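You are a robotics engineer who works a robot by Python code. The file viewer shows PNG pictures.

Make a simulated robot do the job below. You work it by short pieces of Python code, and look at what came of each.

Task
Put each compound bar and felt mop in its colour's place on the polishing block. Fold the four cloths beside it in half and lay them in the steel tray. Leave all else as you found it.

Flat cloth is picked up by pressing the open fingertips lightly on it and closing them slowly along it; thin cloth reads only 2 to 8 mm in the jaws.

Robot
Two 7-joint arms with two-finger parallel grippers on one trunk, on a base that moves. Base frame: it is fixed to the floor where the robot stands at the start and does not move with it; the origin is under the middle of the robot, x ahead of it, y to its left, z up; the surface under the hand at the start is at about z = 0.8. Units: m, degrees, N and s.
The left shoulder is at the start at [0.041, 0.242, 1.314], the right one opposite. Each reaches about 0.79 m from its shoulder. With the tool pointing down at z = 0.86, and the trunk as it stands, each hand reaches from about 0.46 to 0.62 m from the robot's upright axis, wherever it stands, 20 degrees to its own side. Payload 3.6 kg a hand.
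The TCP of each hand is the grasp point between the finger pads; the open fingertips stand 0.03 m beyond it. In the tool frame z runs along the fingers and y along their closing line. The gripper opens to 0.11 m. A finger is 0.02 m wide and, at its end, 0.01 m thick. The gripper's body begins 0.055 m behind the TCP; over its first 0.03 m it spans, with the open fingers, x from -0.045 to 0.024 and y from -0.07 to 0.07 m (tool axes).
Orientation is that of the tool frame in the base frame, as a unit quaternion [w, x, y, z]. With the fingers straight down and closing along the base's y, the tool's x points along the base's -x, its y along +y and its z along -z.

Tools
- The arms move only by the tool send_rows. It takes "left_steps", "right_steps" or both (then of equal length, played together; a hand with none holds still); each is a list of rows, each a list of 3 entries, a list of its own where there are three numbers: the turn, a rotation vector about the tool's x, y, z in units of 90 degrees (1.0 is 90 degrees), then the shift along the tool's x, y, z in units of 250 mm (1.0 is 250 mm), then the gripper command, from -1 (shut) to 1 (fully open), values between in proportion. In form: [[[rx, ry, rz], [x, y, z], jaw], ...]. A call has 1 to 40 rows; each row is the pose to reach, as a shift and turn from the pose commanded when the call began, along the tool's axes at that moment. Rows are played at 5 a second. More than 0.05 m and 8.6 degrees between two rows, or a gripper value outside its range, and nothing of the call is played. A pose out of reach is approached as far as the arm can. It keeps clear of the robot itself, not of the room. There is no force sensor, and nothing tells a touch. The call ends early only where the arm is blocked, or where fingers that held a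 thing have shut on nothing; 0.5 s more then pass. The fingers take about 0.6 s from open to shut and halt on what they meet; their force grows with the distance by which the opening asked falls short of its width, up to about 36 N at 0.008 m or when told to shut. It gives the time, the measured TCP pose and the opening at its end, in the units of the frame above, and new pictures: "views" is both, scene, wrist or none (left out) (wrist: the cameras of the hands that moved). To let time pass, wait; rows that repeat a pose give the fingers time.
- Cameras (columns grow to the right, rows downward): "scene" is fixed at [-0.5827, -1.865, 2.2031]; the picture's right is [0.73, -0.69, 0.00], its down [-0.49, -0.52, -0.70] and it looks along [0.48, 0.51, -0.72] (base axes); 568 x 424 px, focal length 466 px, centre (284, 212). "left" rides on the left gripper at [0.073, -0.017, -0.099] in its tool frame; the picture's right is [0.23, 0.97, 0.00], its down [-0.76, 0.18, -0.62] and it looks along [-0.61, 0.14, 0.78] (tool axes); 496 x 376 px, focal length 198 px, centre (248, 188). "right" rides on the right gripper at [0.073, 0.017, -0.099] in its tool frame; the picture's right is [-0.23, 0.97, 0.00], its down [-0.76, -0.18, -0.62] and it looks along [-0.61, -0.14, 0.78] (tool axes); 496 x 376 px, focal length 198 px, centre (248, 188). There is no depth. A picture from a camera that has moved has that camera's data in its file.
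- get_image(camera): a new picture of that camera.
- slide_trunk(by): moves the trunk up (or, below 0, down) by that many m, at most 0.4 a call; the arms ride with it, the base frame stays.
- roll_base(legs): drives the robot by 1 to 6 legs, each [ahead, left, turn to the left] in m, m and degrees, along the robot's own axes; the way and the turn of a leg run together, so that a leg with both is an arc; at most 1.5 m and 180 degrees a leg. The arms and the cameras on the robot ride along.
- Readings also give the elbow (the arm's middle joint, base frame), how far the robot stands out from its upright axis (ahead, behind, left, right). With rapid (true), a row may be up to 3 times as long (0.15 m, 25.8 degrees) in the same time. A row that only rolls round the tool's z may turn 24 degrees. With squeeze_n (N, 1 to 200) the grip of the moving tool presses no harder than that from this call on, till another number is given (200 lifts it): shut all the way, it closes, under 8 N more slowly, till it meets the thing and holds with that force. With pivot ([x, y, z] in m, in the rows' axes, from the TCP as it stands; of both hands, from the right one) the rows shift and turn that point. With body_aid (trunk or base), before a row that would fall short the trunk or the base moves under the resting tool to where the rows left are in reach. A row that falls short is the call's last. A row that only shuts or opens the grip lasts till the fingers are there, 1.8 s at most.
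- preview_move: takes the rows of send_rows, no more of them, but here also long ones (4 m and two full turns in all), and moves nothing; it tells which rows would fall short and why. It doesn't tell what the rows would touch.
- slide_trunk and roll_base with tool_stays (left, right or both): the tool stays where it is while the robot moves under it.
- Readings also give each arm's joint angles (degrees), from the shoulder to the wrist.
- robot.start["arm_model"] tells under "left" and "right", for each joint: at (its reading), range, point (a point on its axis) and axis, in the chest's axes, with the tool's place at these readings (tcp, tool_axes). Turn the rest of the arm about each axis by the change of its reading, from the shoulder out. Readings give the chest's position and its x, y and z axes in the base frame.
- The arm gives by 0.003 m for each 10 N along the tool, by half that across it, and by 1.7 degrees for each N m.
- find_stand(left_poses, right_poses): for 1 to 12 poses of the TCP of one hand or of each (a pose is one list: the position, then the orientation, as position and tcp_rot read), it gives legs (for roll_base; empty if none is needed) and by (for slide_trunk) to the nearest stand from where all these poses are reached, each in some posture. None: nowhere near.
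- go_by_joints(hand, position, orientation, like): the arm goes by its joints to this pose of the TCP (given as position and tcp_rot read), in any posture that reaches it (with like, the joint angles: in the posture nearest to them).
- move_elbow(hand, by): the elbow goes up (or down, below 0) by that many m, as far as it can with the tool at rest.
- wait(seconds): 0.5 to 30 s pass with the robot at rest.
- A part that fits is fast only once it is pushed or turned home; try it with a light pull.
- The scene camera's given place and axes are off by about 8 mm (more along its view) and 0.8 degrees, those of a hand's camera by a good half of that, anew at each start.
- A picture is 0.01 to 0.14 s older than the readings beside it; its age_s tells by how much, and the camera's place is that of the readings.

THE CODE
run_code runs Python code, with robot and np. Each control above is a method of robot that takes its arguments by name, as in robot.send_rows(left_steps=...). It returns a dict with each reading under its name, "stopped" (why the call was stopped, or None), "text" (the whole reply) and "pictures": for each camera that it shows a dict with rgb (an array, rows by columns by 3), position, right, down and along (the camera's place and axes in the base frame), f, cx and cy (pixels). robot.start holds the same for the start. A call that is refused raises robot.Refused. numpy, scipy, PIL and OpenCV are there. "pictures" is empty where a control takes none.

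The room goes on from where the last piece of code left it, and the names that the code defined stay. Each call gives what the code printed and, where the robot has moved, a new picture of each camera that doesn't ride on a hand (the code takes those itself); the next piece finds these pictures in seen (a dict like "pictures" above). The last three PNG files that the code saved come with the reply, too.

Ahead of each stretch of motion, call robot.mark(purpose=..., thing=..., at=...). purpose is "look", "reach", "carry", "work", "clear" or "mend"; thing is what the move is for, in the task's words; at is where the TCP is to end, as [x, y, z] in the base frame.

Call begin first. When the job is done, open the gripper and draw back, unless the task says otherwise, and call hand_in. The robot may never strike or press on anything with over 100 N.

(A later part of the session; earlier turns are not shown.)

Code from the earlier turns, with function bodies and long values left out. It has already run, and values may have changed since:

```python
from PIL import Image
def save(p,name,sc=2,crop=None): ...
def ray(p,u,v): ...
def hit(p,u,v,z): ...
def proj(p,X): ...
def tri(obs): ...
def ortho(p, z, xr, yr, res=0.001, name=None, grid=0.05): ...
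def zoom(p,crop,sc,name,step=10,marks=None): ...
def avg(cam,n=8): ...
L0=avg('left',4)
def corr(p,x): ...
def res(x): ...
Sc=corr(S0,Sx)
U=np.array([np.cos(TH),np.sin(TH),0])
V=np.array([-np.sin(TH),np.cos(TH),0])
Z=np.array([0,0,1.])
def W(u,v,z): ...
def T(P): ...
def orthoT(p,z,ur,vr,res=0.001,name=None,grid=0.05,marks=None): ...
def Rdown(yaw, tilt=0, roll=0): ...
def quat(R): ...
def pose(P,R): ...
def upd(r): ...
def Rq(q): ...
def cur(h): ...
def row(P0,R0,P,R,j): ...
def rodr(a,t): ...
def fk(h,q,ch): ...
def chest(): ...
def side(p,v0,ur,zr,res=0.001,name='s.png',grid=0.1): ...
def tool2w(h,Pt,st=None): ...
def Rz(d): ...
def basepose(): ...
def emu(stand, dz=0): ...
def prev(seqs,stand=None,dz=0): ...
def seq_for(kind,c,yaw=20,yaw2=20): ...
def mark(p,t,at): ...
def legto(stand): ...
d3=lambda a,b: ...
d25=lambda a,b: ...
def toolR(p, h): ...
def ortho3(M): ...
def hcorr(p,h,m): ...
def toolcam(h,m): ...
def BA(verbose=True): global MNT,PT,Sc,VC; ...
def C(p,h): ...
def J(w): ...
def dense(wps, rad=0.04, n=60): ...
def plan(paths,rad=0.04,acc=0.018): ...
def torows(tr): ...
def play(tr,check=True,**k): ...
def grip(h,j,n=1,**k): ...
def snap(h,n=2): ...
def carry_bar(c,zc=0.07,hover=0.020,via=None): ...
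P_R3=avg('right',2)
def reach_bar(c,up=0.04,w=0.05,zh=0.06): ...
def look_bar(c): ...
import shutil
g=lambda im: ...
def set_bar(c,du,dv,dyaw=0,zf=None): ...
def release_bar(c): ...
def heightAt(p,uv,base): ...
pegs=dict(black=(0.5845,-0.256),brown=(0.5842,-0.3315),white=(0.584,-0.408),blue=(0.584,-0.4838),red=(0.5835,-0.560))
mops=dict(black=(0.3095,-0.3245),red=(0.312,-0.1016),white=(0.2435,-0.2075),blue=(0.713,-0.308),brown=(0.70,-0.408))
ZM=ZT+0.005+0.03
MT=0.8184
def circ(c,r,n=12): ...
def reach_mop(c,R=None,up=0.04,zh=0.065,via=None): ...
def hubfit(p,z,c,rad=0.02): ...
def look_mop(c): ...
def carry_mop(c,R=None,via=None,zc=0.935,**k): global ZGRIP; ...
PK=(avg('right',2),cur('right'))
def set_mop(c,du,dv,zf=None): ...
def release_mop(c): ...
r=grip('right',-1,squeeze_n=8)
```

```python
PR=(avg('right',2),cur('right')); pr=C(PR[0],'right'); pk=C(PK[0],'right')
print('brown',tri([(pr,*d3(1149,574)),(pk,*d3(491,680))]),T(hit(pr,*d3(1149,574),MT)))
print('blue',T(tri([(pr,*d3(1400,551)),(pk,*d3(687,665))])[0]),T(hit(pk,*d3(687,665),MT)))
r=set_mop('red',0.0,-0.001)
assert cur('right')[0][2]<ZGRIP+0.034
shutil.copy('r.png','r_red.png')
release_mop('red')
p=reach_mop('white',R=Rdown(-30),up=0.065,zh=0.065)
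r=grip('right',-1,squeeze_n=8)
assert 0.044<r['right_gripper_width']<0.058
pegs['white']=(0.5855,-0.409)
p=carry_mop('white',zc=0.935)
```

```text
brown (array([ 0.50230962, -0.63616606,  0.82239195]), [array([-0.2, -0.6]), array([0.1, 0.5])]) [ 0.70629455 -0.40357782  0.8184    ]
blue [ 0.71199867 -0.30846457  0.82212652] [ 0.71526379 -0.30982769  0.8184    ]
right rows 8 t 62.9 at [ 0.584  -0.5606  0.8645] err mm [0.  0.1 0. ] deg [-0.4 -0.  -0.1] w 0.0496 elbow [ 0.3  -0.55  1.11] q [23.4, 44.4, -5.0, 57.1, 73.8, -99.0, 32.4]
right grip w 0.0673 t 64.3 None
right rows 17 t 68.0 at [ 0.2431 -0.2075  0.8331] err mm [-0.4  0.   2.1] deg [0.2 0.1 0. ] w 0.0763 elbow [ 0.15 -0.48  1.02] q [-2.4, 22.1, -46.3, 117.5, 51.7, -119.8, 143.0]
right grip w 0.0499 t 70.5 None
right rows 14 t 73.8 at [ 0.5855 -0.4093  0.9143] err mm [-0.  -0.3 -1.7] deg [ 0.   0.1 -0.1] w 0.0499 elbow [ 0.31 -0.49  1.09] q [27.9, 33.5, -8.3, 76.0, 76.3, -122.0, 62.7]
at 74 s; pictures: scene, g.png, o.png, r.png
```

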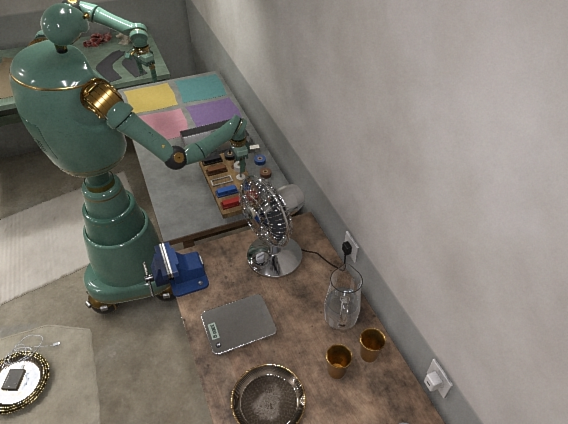

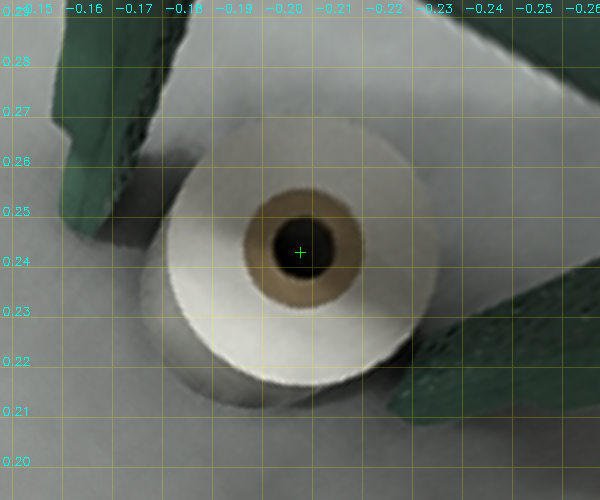

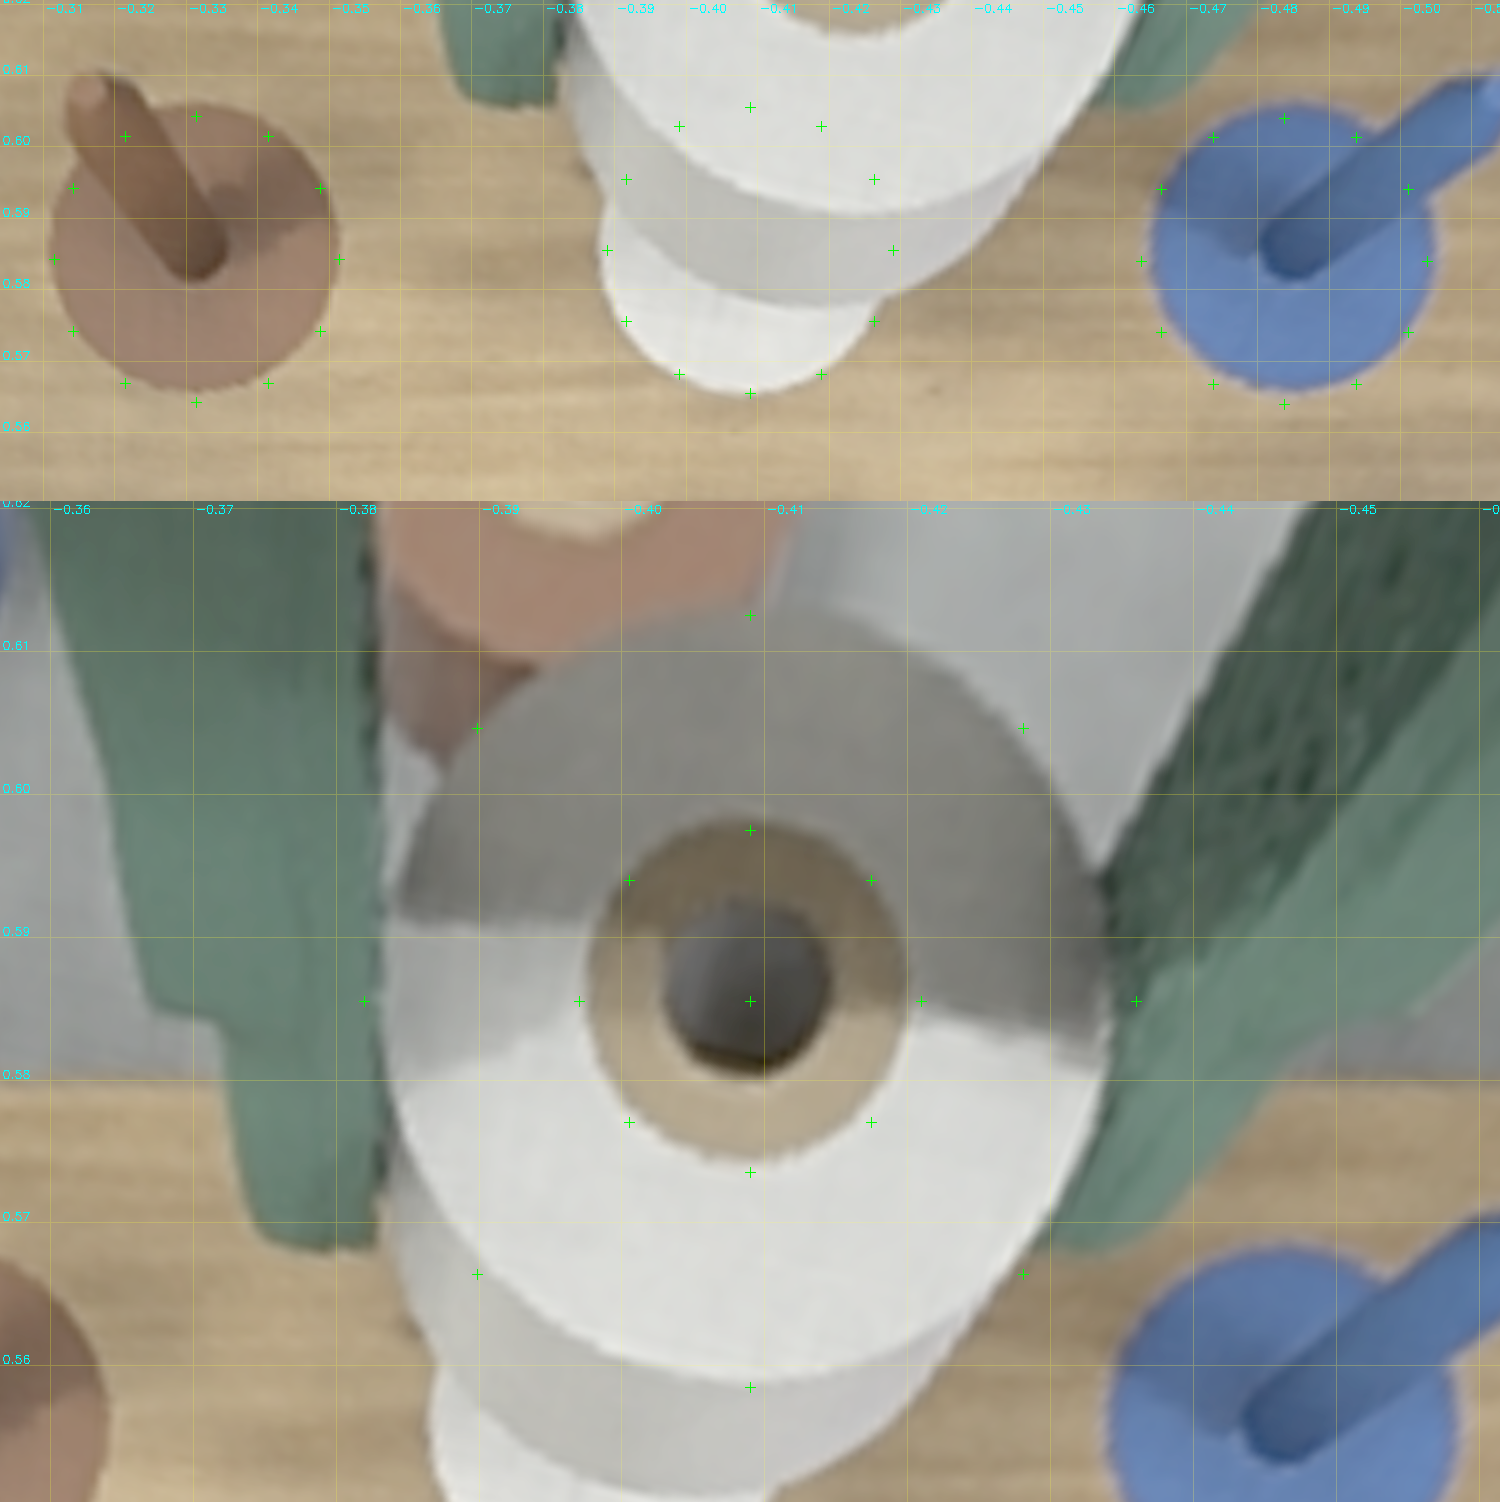

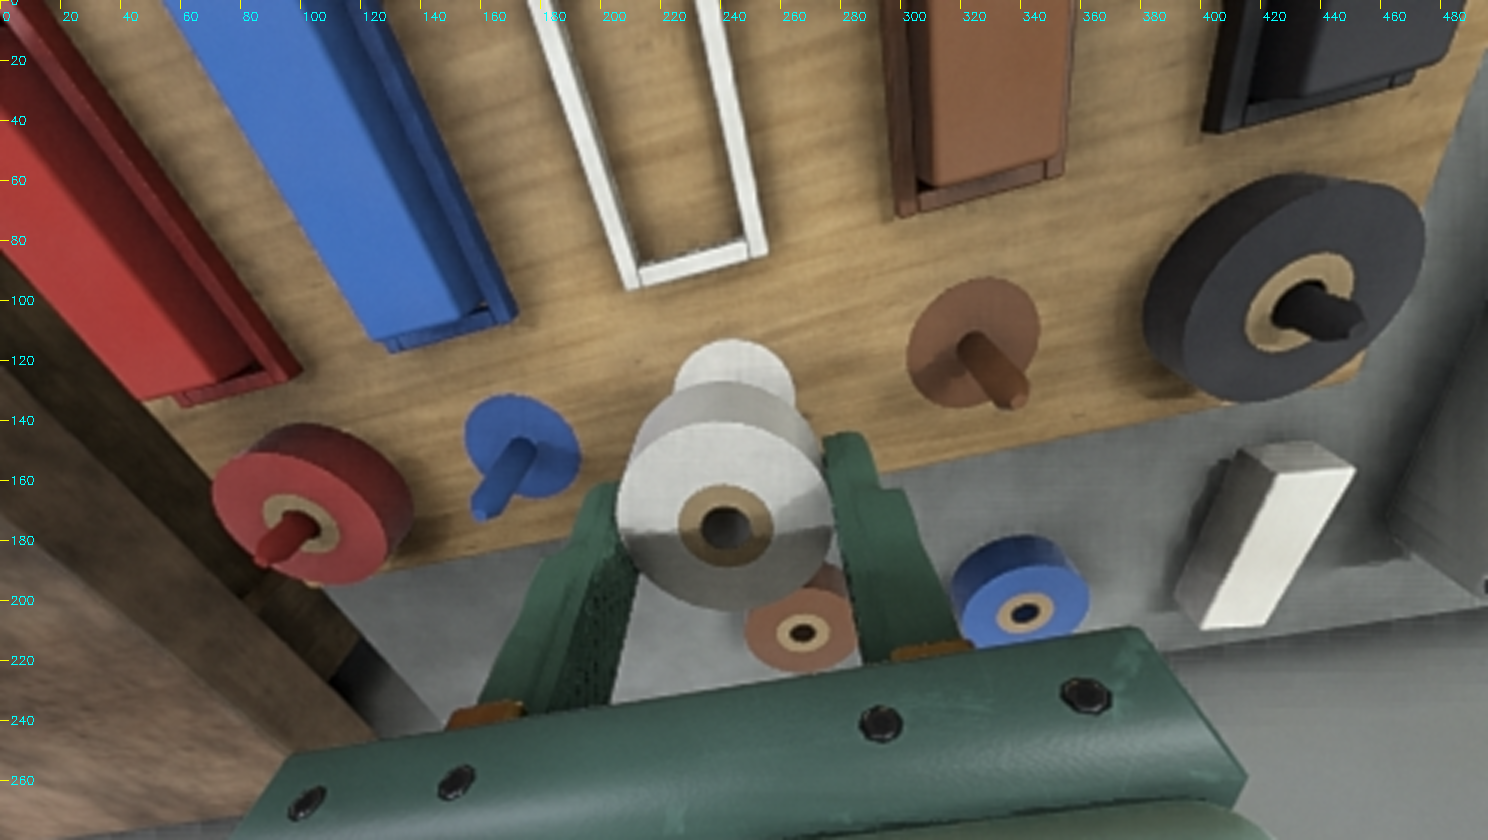

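```python
PW=(avg('right',2),cur('right')); pw=C(PW[0],'right')
print('brown',T(tri([(pr,*d3(1149,574)),(pw,*d3(803,633))])[0]),T(hit(pw,*d3(803,633),0.820)))
print('blue',T(tri([(pr,*d3(1400,551)),(pk,*d3(687,665)),(pw,*d3(1025,612))])[0]),T(hit(pw,*d3(1025,612),0.820)))
wb=[T(hit(pw,*d3(*a),0.8215)) for a in[(1278,472),(1355,467),(1265,625),(1200,629)]]; print(np.round(wb,4))
r=set_mop('white',-0.0008,0.0005)
assert cur('right')[0][2]<ZGRIP+0.034
release_mop('white')
P,R=cur('right')
mark('reach','brown felt mop',W(0.704,-0.405,ZM))
play(plan({'right':[(P+0.06*Z,R,J(0.067)),(W(0.625,-0.407,0.93),Rdown(0,5),J(0.078))]},rad=0.012))
r=upd(robot.slide_trunk(by=-0.15,tool_stays='right')); print(r['text'])
S3=avg('scene',6); side(corr(S3,np.zeros(6))|{k:Sc[k] for k in('position','right','down','along')},-0.179,(-0.3,0.9),(0.4,1.5),0.001)
```

```text
brown [ 0.70352763 -0.40544064  0.82125231] [ 0.70490534 -0.40558266  0.82      ]
blue [ 0.71194087 -0.30822129  0.82223236] [ 0.71440557 -0.30688341  0.82      ]
[[ 0.6608 -0.2208  0.8215]
 [ 0.665  -0.1943  0.8215]
 [ 0.7456 -0.2026  0.8215]
 [ 0.7417 -0.2302  0.8215]]
right rows 8 t 75.8 at [ 0.5849 -0.4084  0.8649] err mm [ 0.2  0.4 -0.1] deg [-0.1  0.  -0.1] w 0.0499 elbow [ 0.31 -0.48  1.08] q [27.4, 31.4, -10.5, 68.0, 68.1, -109.6, 54.1]
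right grip w 0.067 t 76.4 None
right rows 5 t 78.0 at [ 0.6253 -0.4073  0.9304] err mm [ 0.3 -0.3  0.4] deg [ 0.1 -0.1  0.3] w 0.0781 elbow [ 0.33 -0.48  1.1 ] q [33.4, 32.4, -8.6, 70.6, 69.8, -115.7, 56.1]
time: 80.8
left_position: [0.393, 0.0697, 0.9311]
left_tcp_rot: [0.001, 0.001, 1.0, -0.002]
left_gripper_width: 0.11
left_joint angles: [111.5, 49.9, -112.5, 112.3, -114.1, 88.7, -145.5]
left_elbow: [0.2299, 0.299, 1.1961]
right_position: [0.4318, -0.609, 0.9308]
right_tcp_rot: [0.041, 0.185, 0.982, -0.007]
right_gripper_width: 0.0781
right_joint angles: [44.1, 48.0, -11.6, 93.6, 112.8, -150.0, 93.7]
right_elbow: [0.1541, -0.6341, 1.002]
trunk travel left (down, up): [-0.278, 0.485]
robot x, y, heading: [-0.0719, -0.164, -0.1]
stands out: [0.54, 0.32, 0.54, 0.54]
chest position: [-0.0087, -0.1639, 1.1647]
chest axes: [[0.9857, -0.0013, -0.1684], [0.0014, 1.0, 0.0], [0.1684, -0.0003, 0.9857]]
at 81 s; pictures: scene, r.png, g0.png, s.png
```

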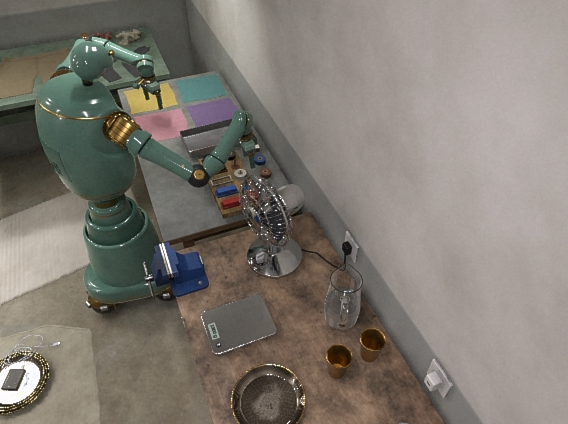

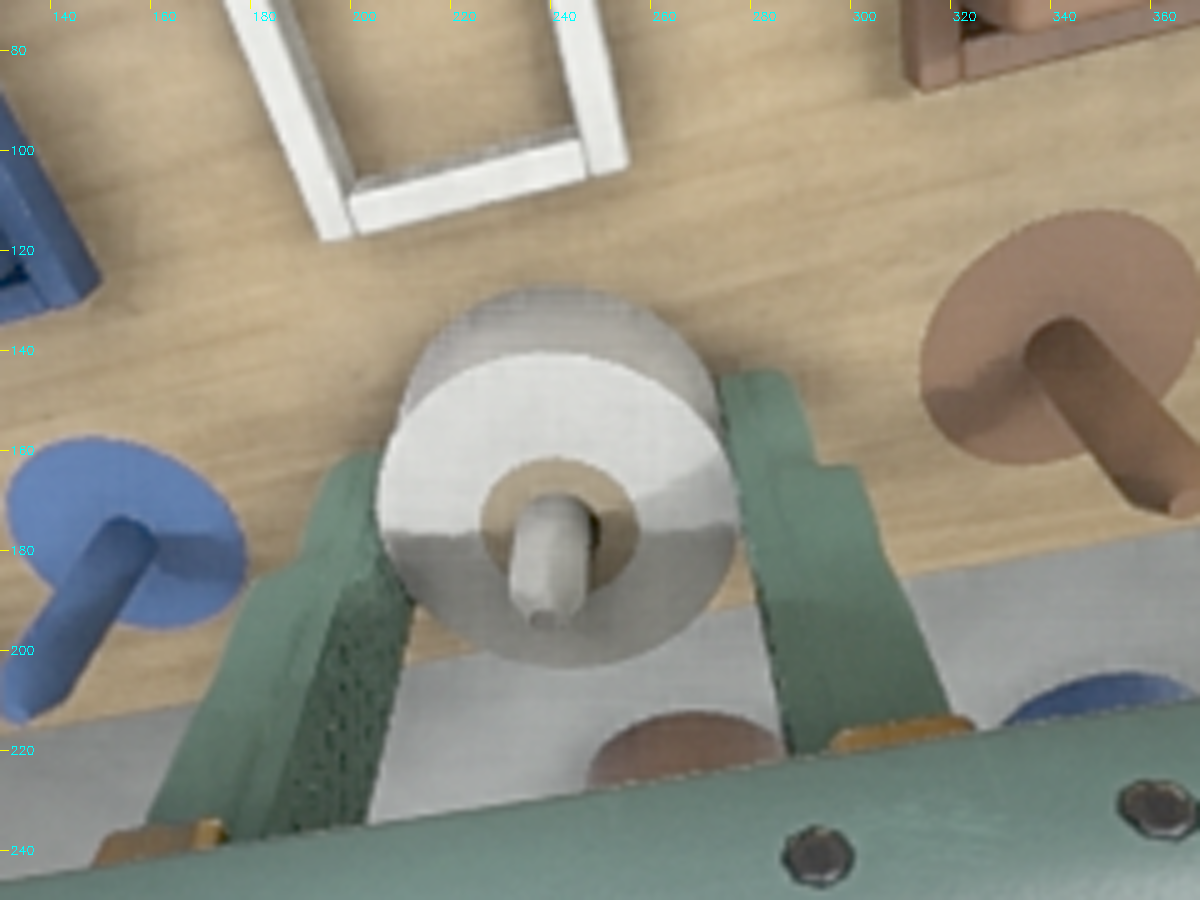

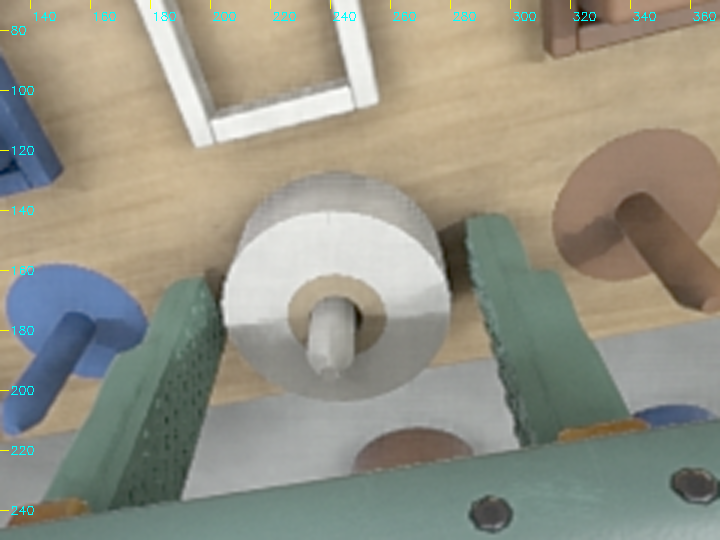

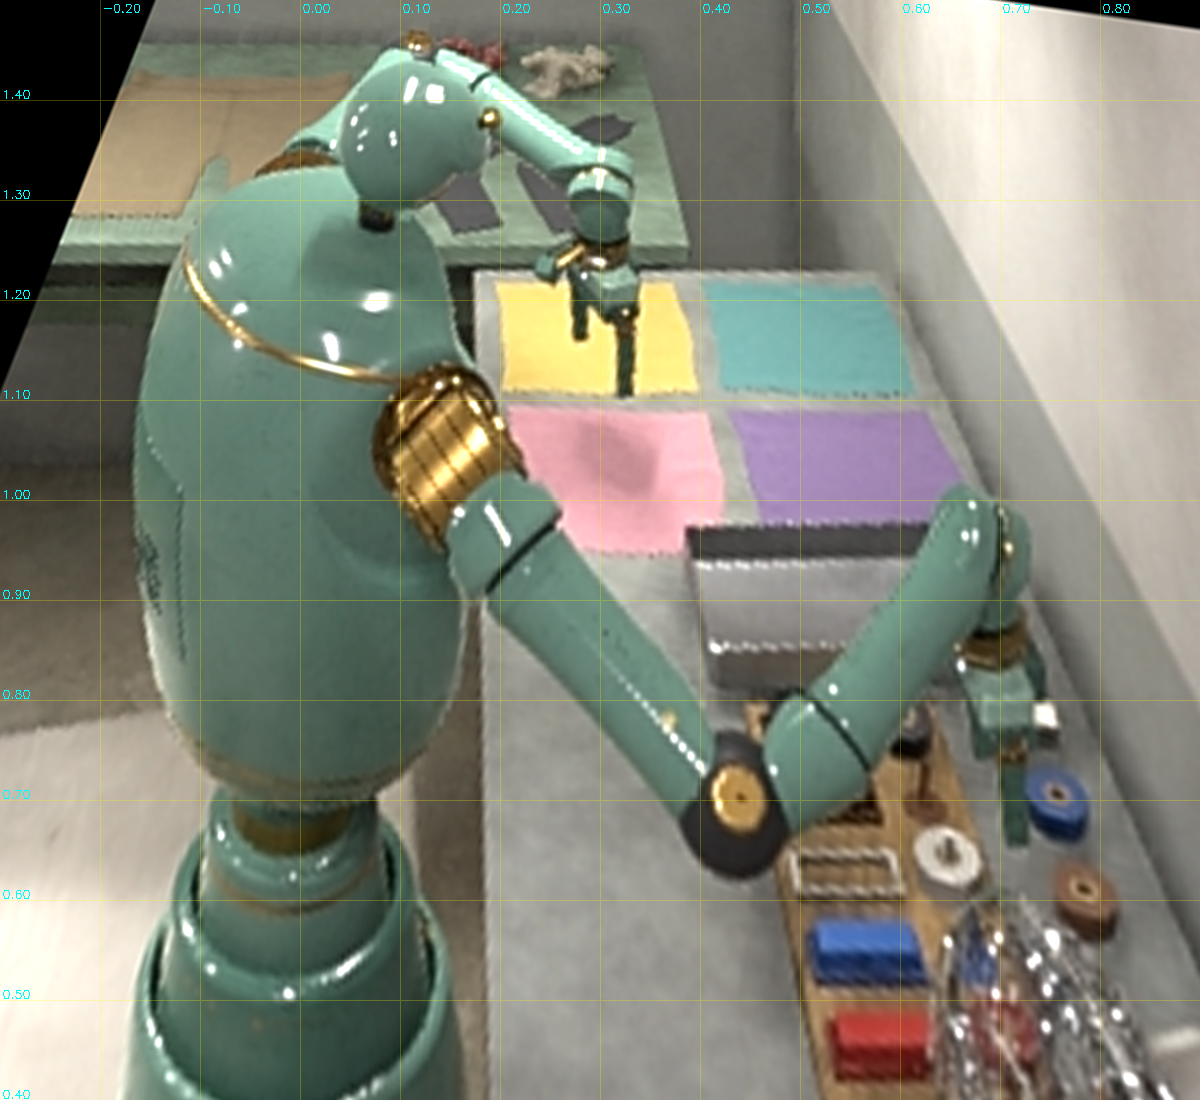

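```python
p=snap('right'); orthoT(p,0.8215,(0.6,0.8),(-0.5,-0.14),0.00025,'o.png',0.01)
def seqprev(h,seq): return prev({h:seq})
for tl in (0,5,10):
    R=Rdown(0,tl); Rb=Rdown(-6,tl)
    s=[(W(0.704,-0.405,0.9),R),(W(0.704,-0.405,0.834),R),(W(0.704,-0.405,0.92),R),(W(0.585,-0.332,0.93),R),(W(0.585,-0.332,0.862),R),(W(0.585,-0.332,0.93),R),
       (W(0.712,-0.308,0.9),R),(W(0.712,-0.308,0.834),R),(W(0.712,-0.308,0.92),R),(W(0.585,-0.484,0.935),R),(W(0.585,-0.484,0.862),R),(W(0.585,-0.484,0.93),R),
       (W(0.703,-0.212,0.92),Rb),(W(0.703,-0.212,0.842),Rb),(W(0.703,-0.212,0.94),Rb),(W(0.495,-0.409,0.94),R),(W(0.495,-0.409,0.87),R)]
    print(tl,seqprev('right',s))
```

```text
0 every row is in reach
5 every row is in reach
10 every row is in reach
at 81 s; pictures: scene, o.png
```

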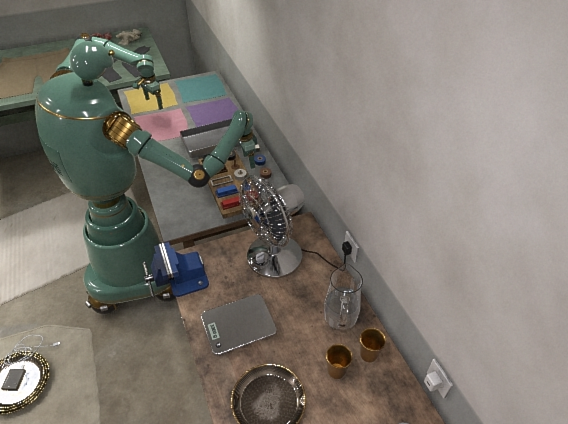

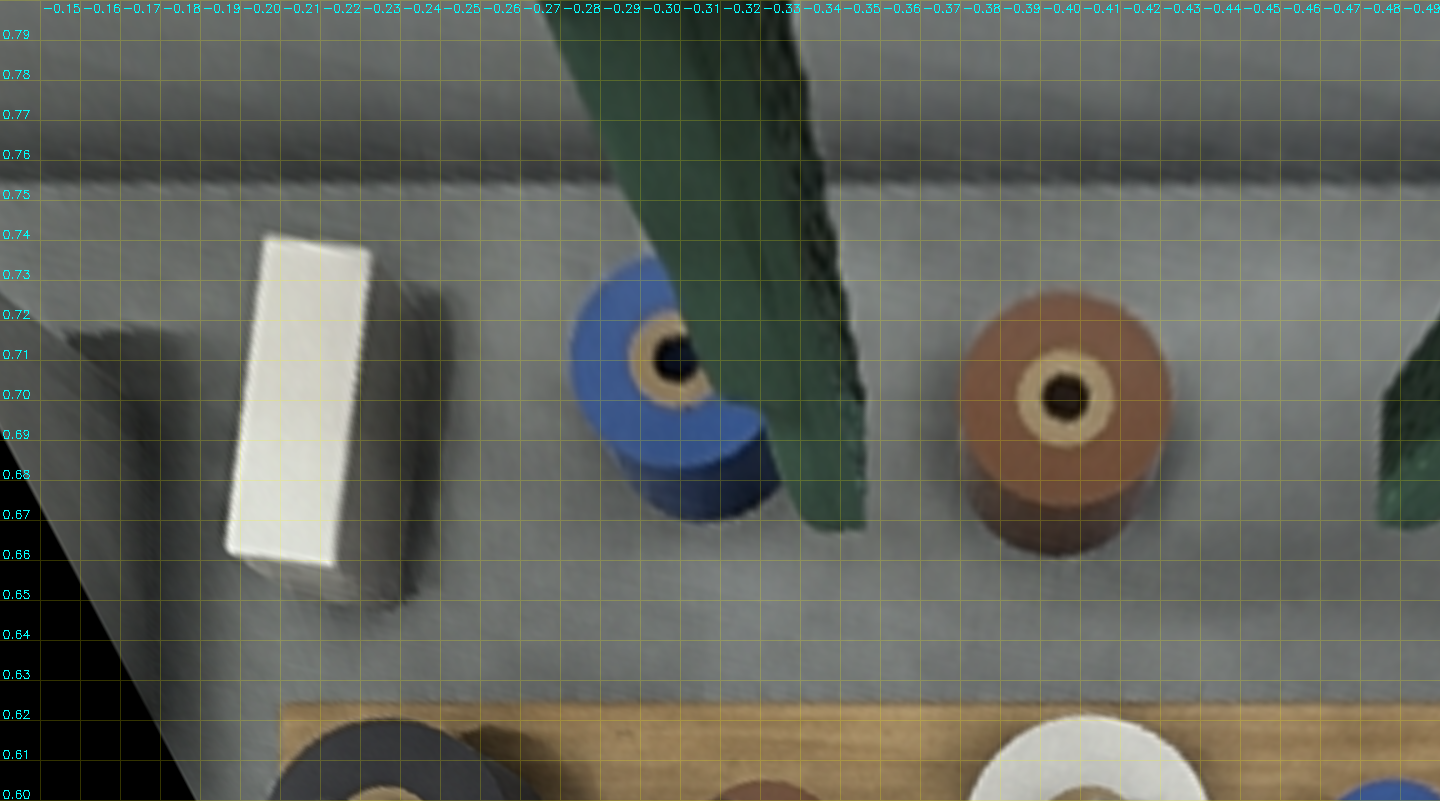

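```python
PF=(avg('right',2),cur('right'))
mops['brown']=(0.7025,-0.4065); mops['blue']=(0.712,-0.308); pegs['brown']=(0.585,-0.3325); pegs['blue']=(0.585,-0.4845)
ZM=0.832
u,v=mops['brown']
mark('reach','brown felt mop',W(u,v,ZM))
play(plan({'right':[(W(u,v,ZM+0.07),Rdown(0),J(0.076)),(W(u,v,ZM),Rdown(0),J(0.076),0.025)]},rad=0.025))
p=snap('right'); orthoT(p,MT,(u-0.05,u+0.05),(v-0.06,v+0.06),0.0002,'g.png',0.01,marks=[T(cur('right')[0])])
PG=(avg('right',2),cur('right'))
r=grip('right',-1,squeeze_n=8)
assert 0.044<r['right_gripper_width']<0.058
def carry_far(c,zc=0.93):
    global ZGRIP
    P,R0=cur('right'); ZGRIP=P[2]; su,sv=pegs[c]
    mark('carry',c+' felt mop',W(su,sv,ZM+0.031))
    play(plan({'right':[(np.r_[P[:2],zc],R0,-1),(W(su,sv,zc),Rdown(0),-1),(W(su,sv,0.917),Rdown(0),-1,0.02)]},rad=[0.04,0.012]))
    return look_mop(c)
p=carry_far('brown')
```

```text
right rows 7 t 82.6 at [ 0.7029 -0.4066  0.8316] err mm [ 0.4 -0.1 -0.4] deg [ 0.1 -0.2 -0.1] w 0.0753 elbow [ 0.42 -0.46  1.01] q [56.9, 35.4, -18.1, 53.8, 78.9, -120.8, 55.1]
right grip w 0.0512 t 84.8 None
right rows 8 t 86.7 at [ 0.5849 -0.3325  0.917 ] err mm [-0.1 -0.   0. ] deg [-0.  -0.1 -0.1] w 0.0496 elbow [ 0.39 -0.54  1.03] q [53.3, 52.3, -35.1, 100.2, 118.0, -138.2, 104.8]
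at 87 s; pictures: scene, g.png, o.png, r.png
```

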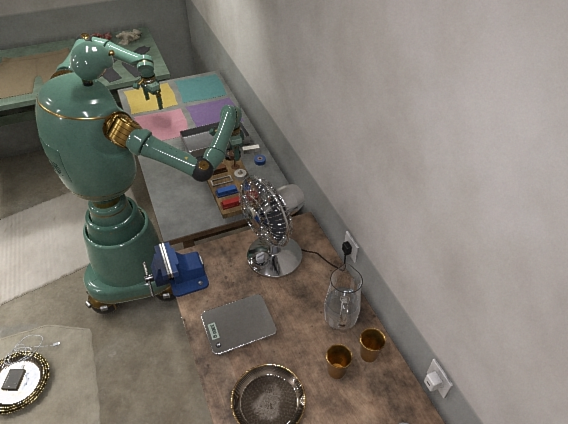

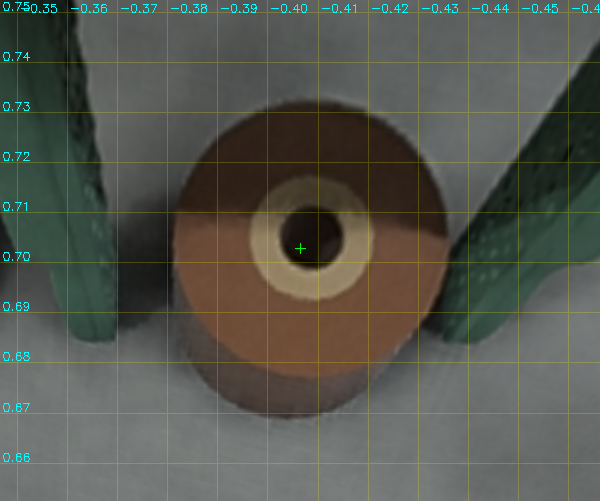

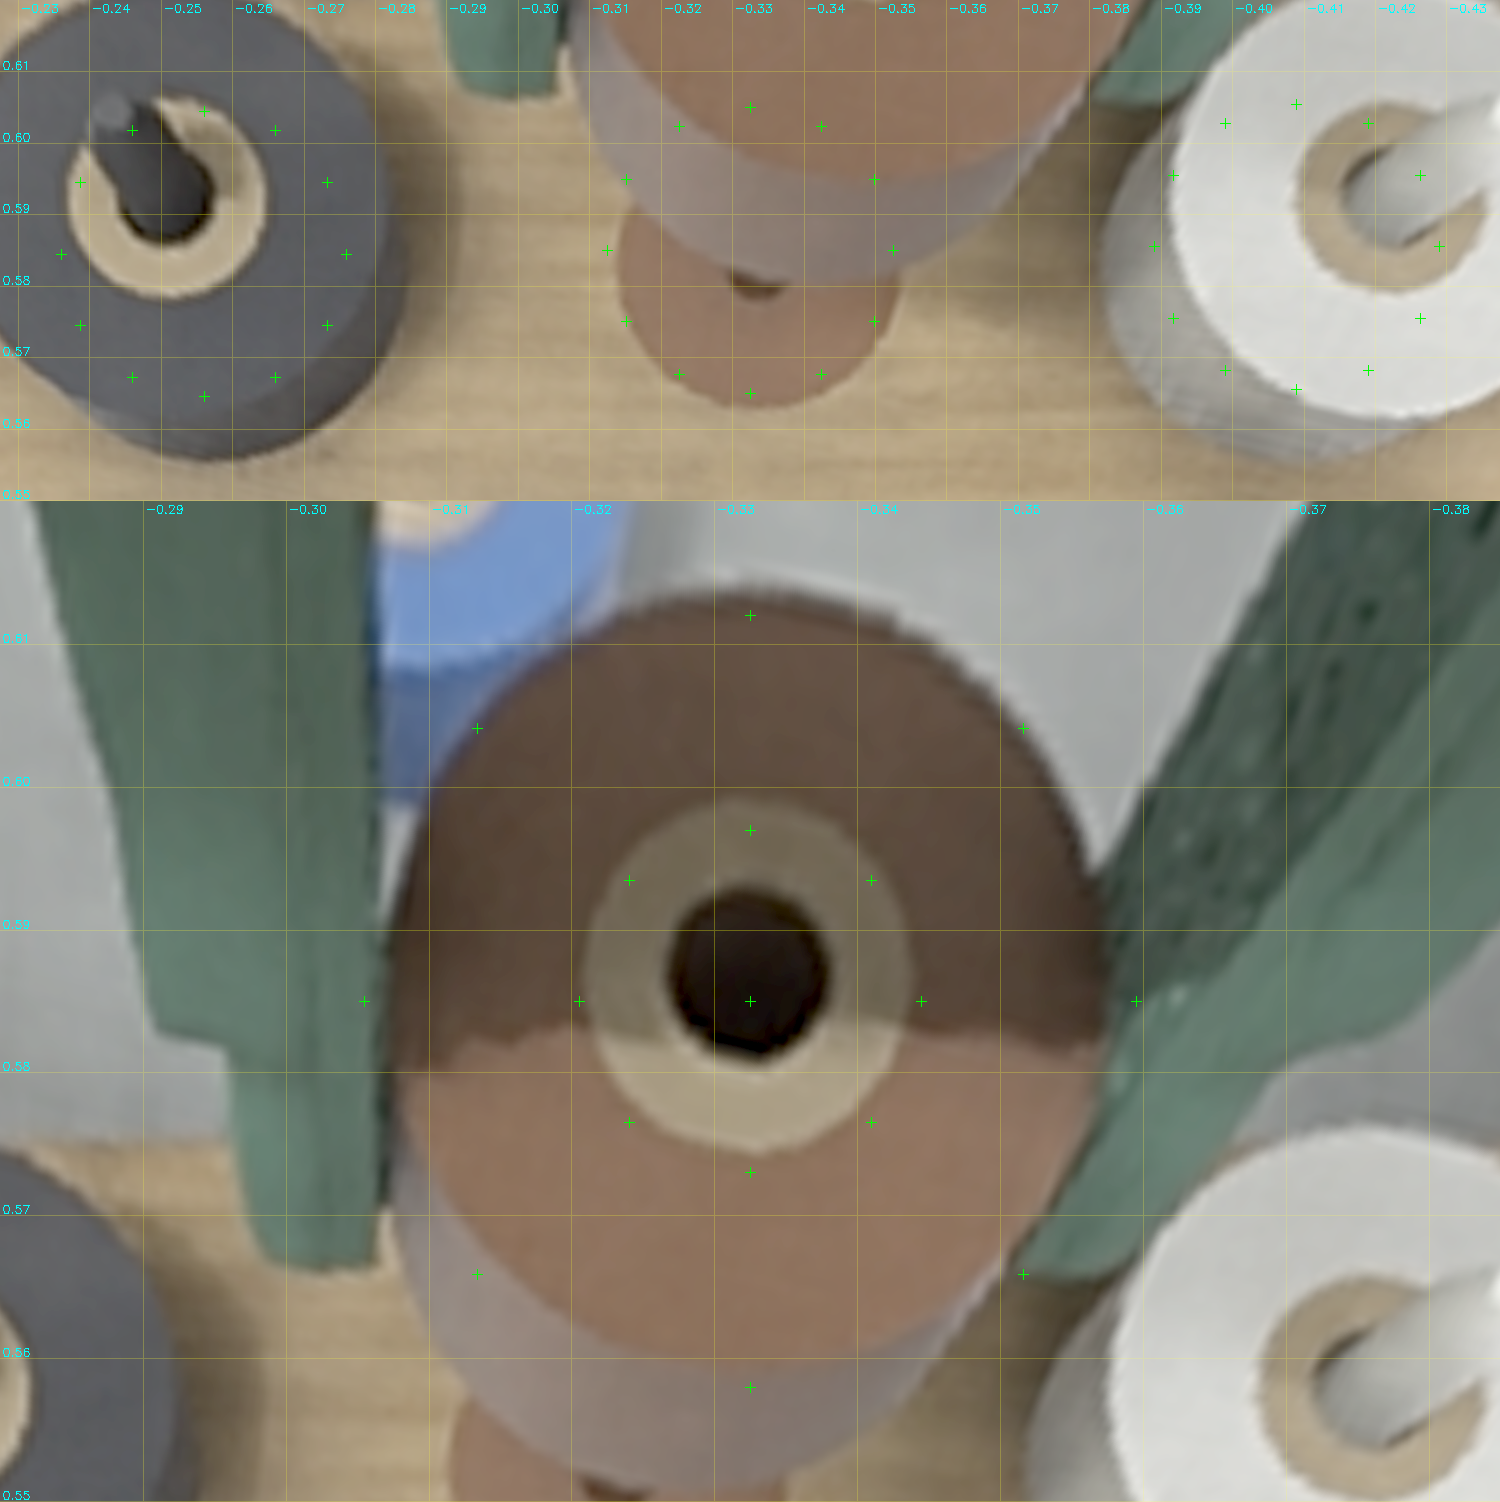

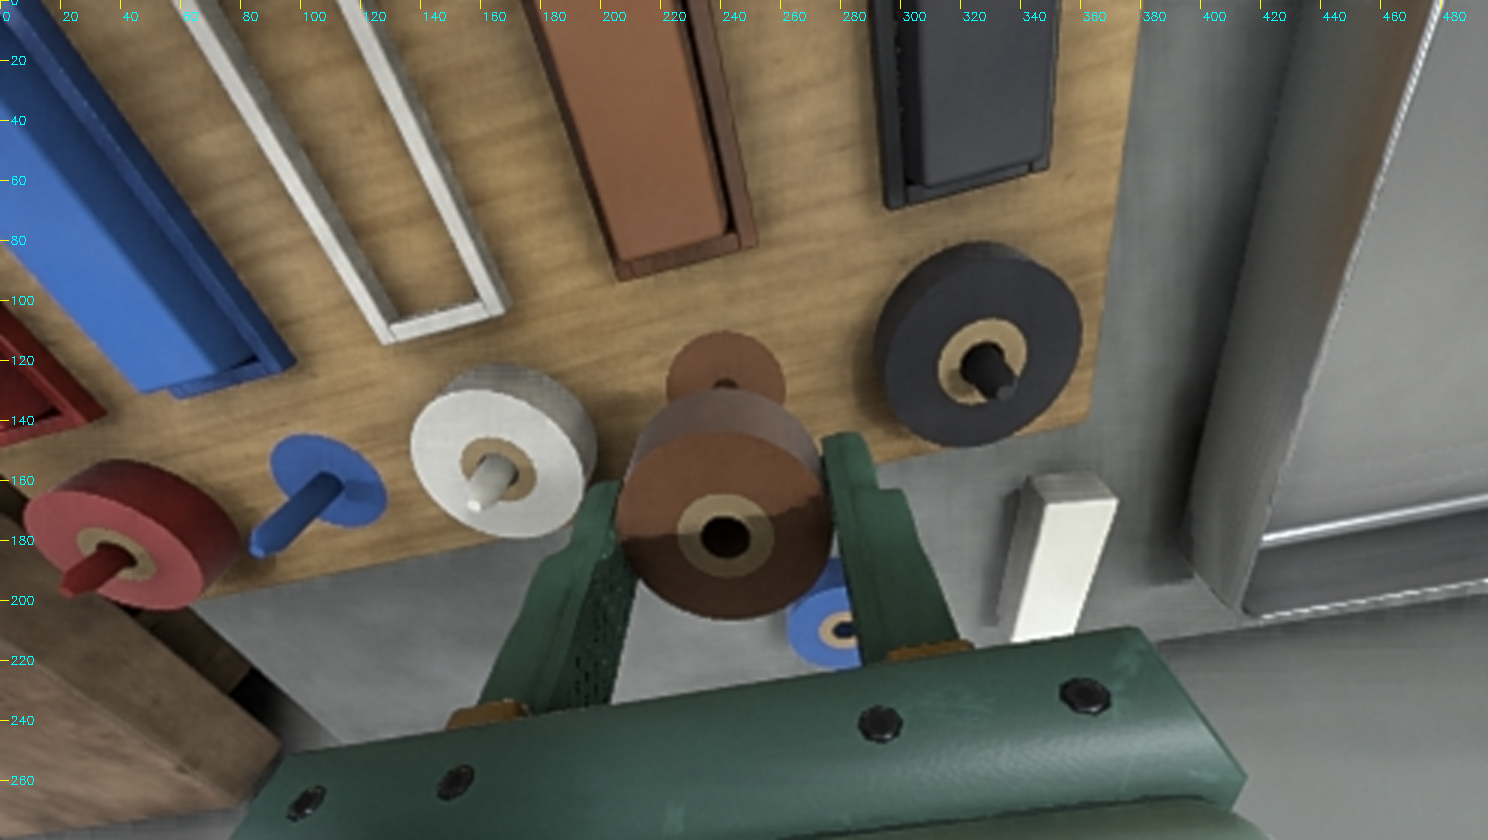

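```python
PN=(avg('right',2),cur('right'))
def release_mop(c):
    P,R=cur('right'); mark('clear',c+' felt mop',P+0.06*Z); grip('right',J(0.064))
    p=snap('right'); zoom(g(p['rgb']),(130,70,370,250),3,'g0.png',20)
r=set_mop('brown',-0.004,-0.0012,zf=ZGRIP+0.031)
assert cur('right')[0][2]<ZGRIP+0.034
release_mop('brown')
mops['blue']=(0.7135,-0.310); pegs['blue']=(0.583,-0.4855)
u,v=mops['blue']; P,R=cur('right')
mark('reach','blue felt mop',W(u,v,ZM))
play(plan({'right':[(P+0.058*Z,R,J(0.064)),(W(u,v,ZM+0.08),Rdown(0),J(0.076)),(W(u,v,ZM),Rdown(0),J(0.076),0.025)]},rad=[0.015,0.035]))
p=snap('right'); orthoT(p,MT,(u-0.05,u+0.05),(v-0.06,v+0.06),0.0002,'g.png',0.01,marks=[T(cur('right')[0])])
PB=(avg('right',2),cur('right'))
r=grip('right',-1,squeeze_n=8)
assert 0.044<r['right_gripper_width']<0.058
p=carry_far('blue')
```

```text
right rows 8 t 88.6 at [ 0.5812 -0.3337  0.863 ] err mm [0.4 0.1 0.2] deg [-0.  -0.1  0.1] w 0.0496 elbow [ 0.37 -0.53  0.99] q [43.2, 47.6, -28.7, 98.4, 106.0, -133.6, 97.3]
right grip w 0.0645 t 89.5 None
right rows 10 t 91.9 at [ 0.7138 -0.3098  0.833 ] err mm [0.3 0.2 1. ] deg [-0.2 -0.2 -0.2] w 0.0766 elbow [ 0.44 -0.4   1.02] q [65.4, 27.2, -30.5, 46.7, 78.3, -115.7, 61.1]
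right grip w 0.0518 t 93.9 None
right rows 10 t 96.4 at [ 0.5822 -0.4858  0.9165] err mm [-0.8 -0.3 -0.5] deg [ 0.2 -0.  -0.1] w 0.0499 elbow [ 0.33 -0.62  1.06] q [29.9, 68.8, -12.0, 97.1, 116.0, -126.4, 77.6]
at 96 s; pictures: scene, g.png, o.png, r.png
```

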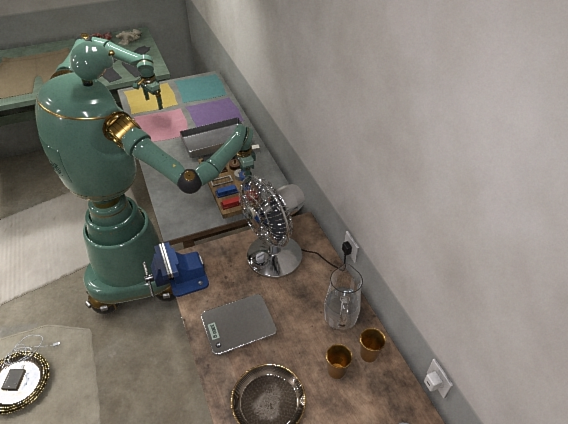

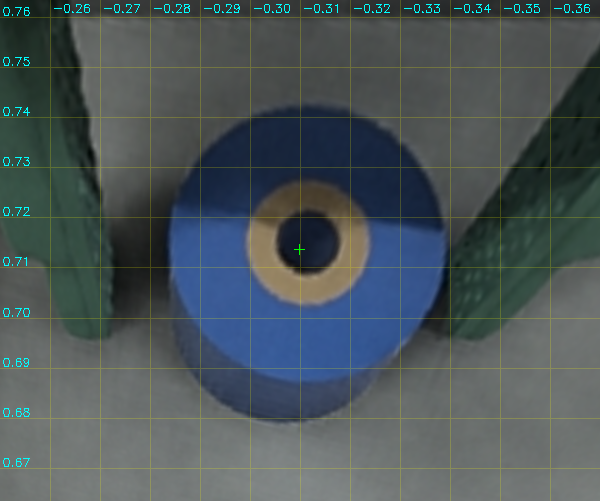

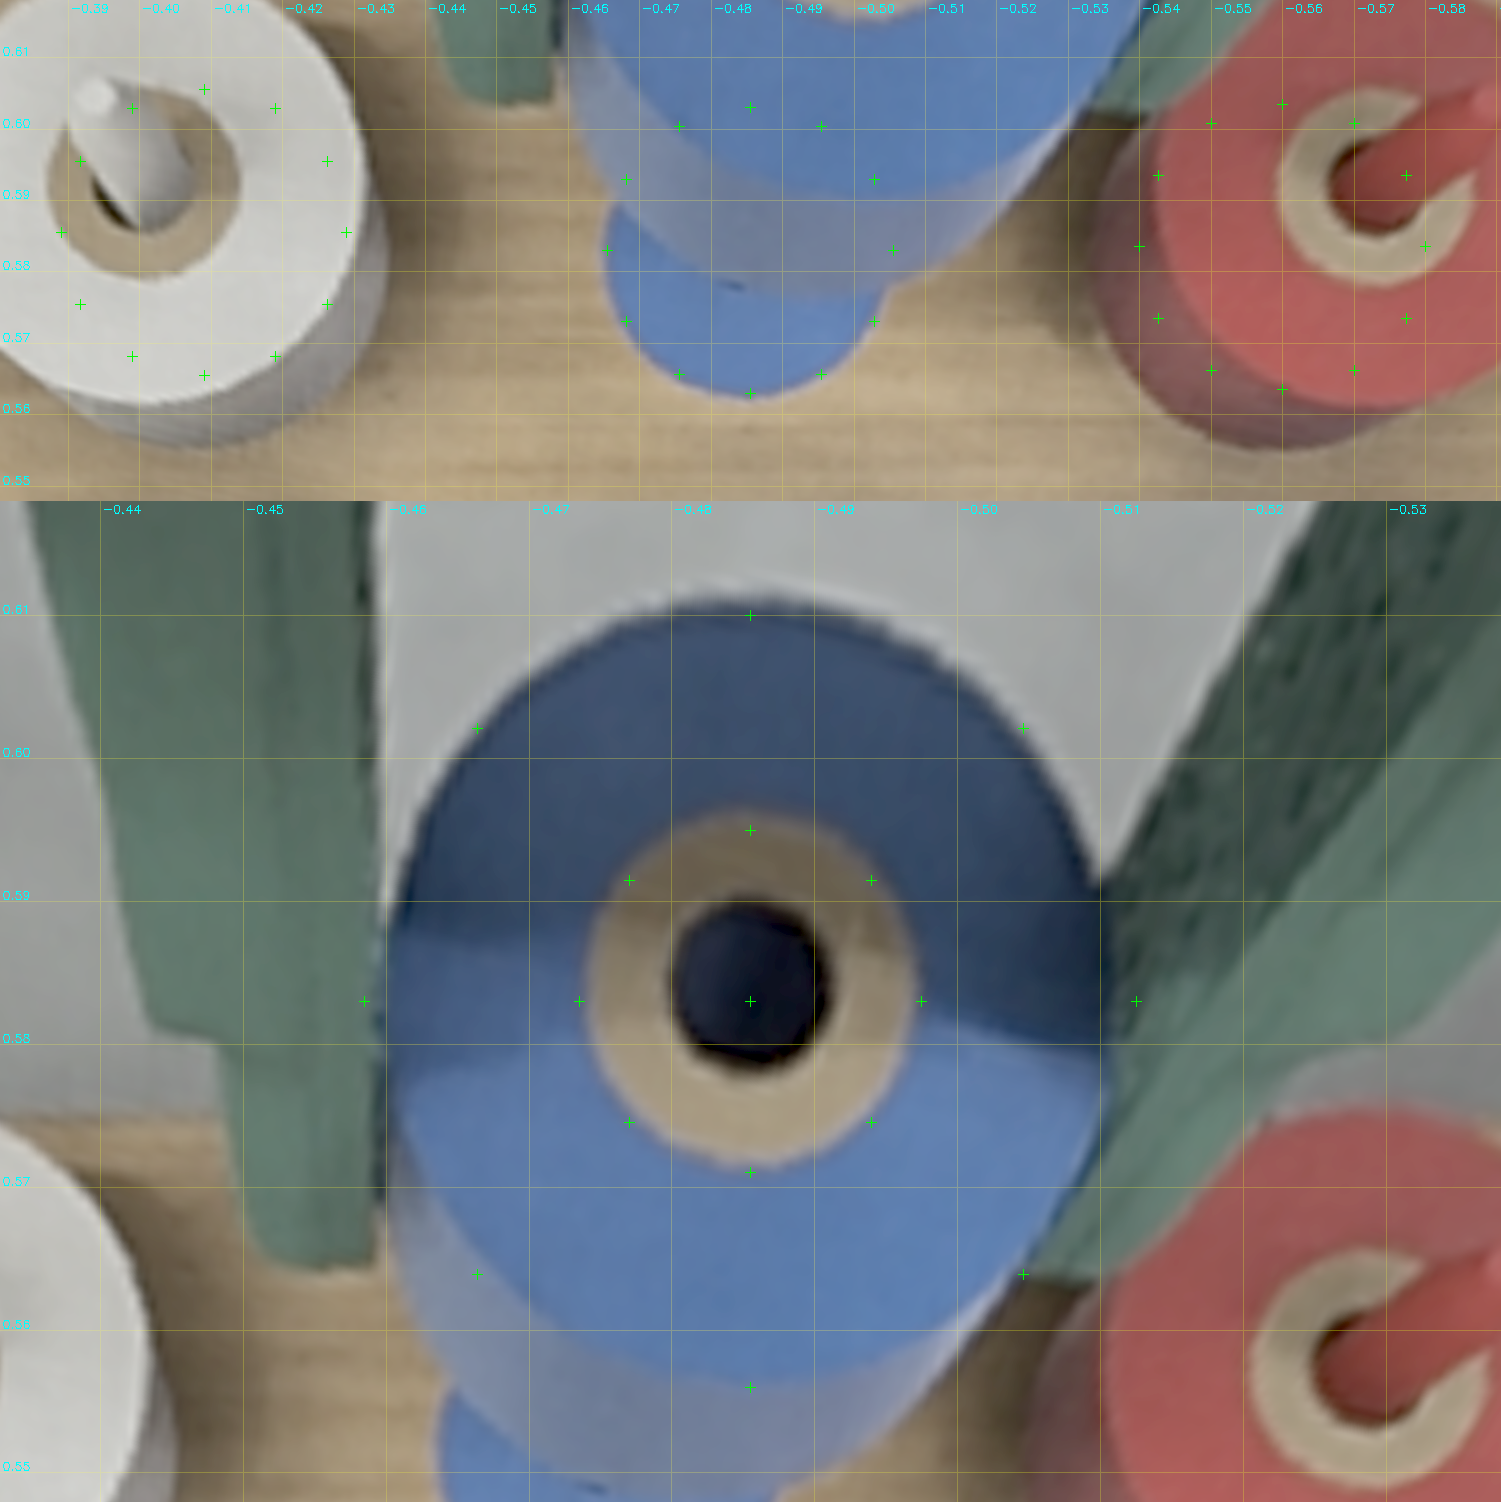

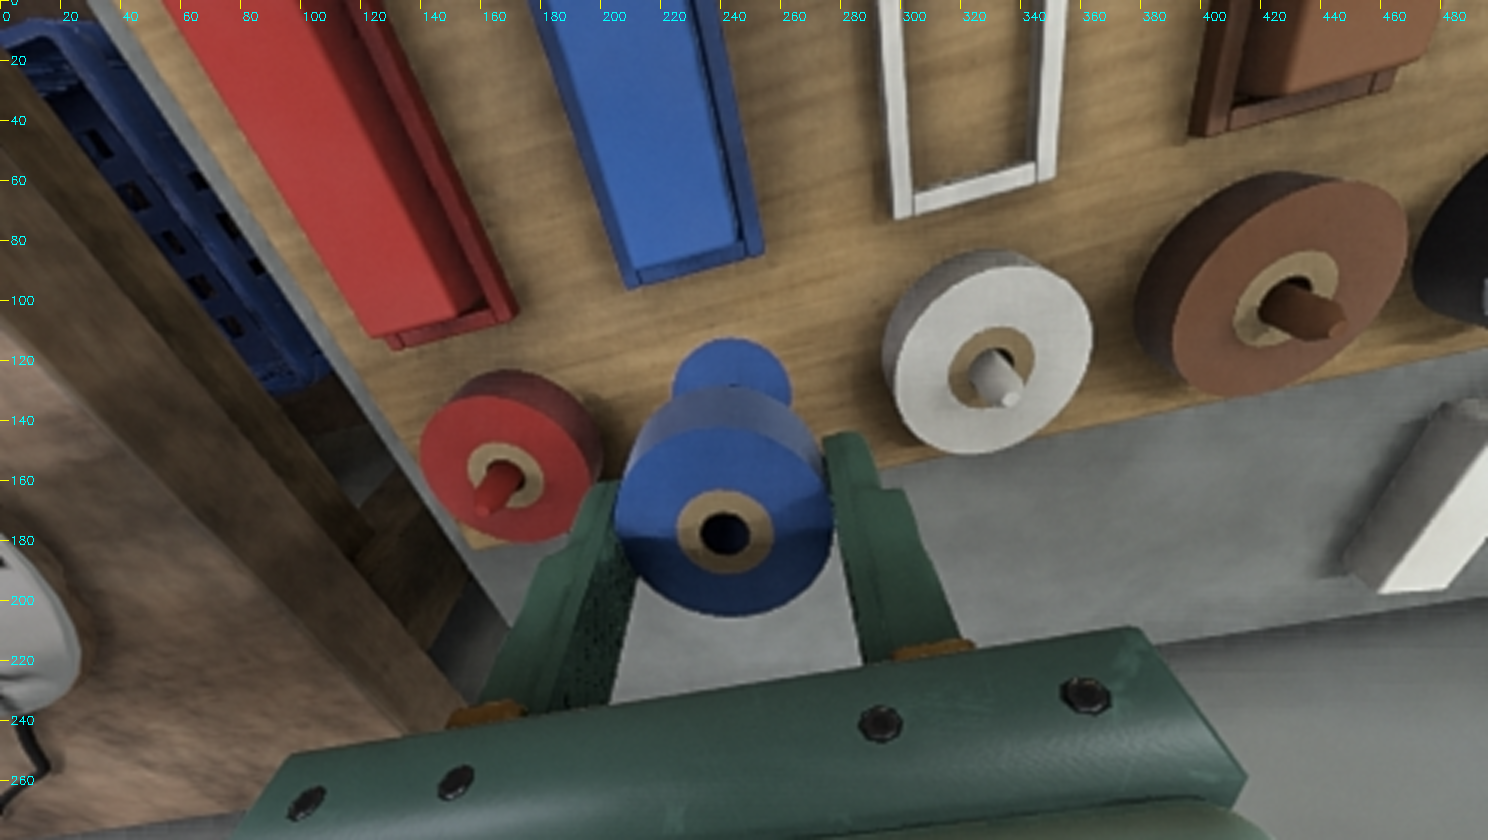

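```python
r=set_mop('blue',-0.0015,0.0005,zf=ZGRIP+0.031)
assert cur('right')[0][2]<ZGRIP+0.034
release_mop('blue')
pn2=C(PN[0],'right'); pb2=C(PB[0],'right'); p3=C(P_R3,'right')
def planeOf(p,a,b):
    n=np.cross(ray(p,*a),ray(p,*b)); n/=np.linalg.norm(n); return n,n@p['position']
def line3(planes,u):
    A=np.array([[n@V,n[2]] for n,d in planes]); b=np.array([d-(n@U)*u for n,d in planes]); return np.linalg.lstsq(A,b,rcond=None)[0]
pl=[planeOf(pk,d3(1067,0),d3(1041,590)),planeOf(pn2,d3(1440,0),d3(1262,540)),planeOf(C(L0,'left'),d25(8,112),d25(47,530))]
for u in(0.5,0.6,0.7): print('right rim',u,line3(pl,u),line3(pl[:2],u))
a=orthoT(pn2,0.846,(0.6,0.78),(-0.26,-0.08),0.00025,None,0.01); b=orthoT(pb2,0.846,(0.6,0.78),(-0.26,-0.08),0.00025,None,0.01)
Image.fromarray(g(np.hstack([a,b]))).save('o.png'); zoom(g(pb2['rgb']),(200,0,496,280),4,'r.png',20)
orthoT(pb2,0.8205,(0.64,0.78),(-0.26,-0.14),0.0002,'o2.png',0.01);
```

```text
right rows 8 t 98.5 at [ 0.581  -0.4855  0.8633] err mm [ 0.3 -0.2 -0.5] deg [0. 0. 0.] w 0.0499 elbow [ 0.32 -0.61  1.03] q [23.7, 62.9, -9.3, 94.6, 105.7, -120.7, 71.3]
right grip w 0.0639 t 99.0 None
right rim 0.5 [-0.16335073  0.84406763] [-0.16172662  0.84138472]
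right rim 0.6 [-0.16047143  0.84543486] [-0.15735202  0.84028183]
right rim 0.7 [-0.15759214  0.8468021 ] [-0.15297742  0.83917893]
at 99 s; pictures: scene, o.png, r.png, o2.png
```

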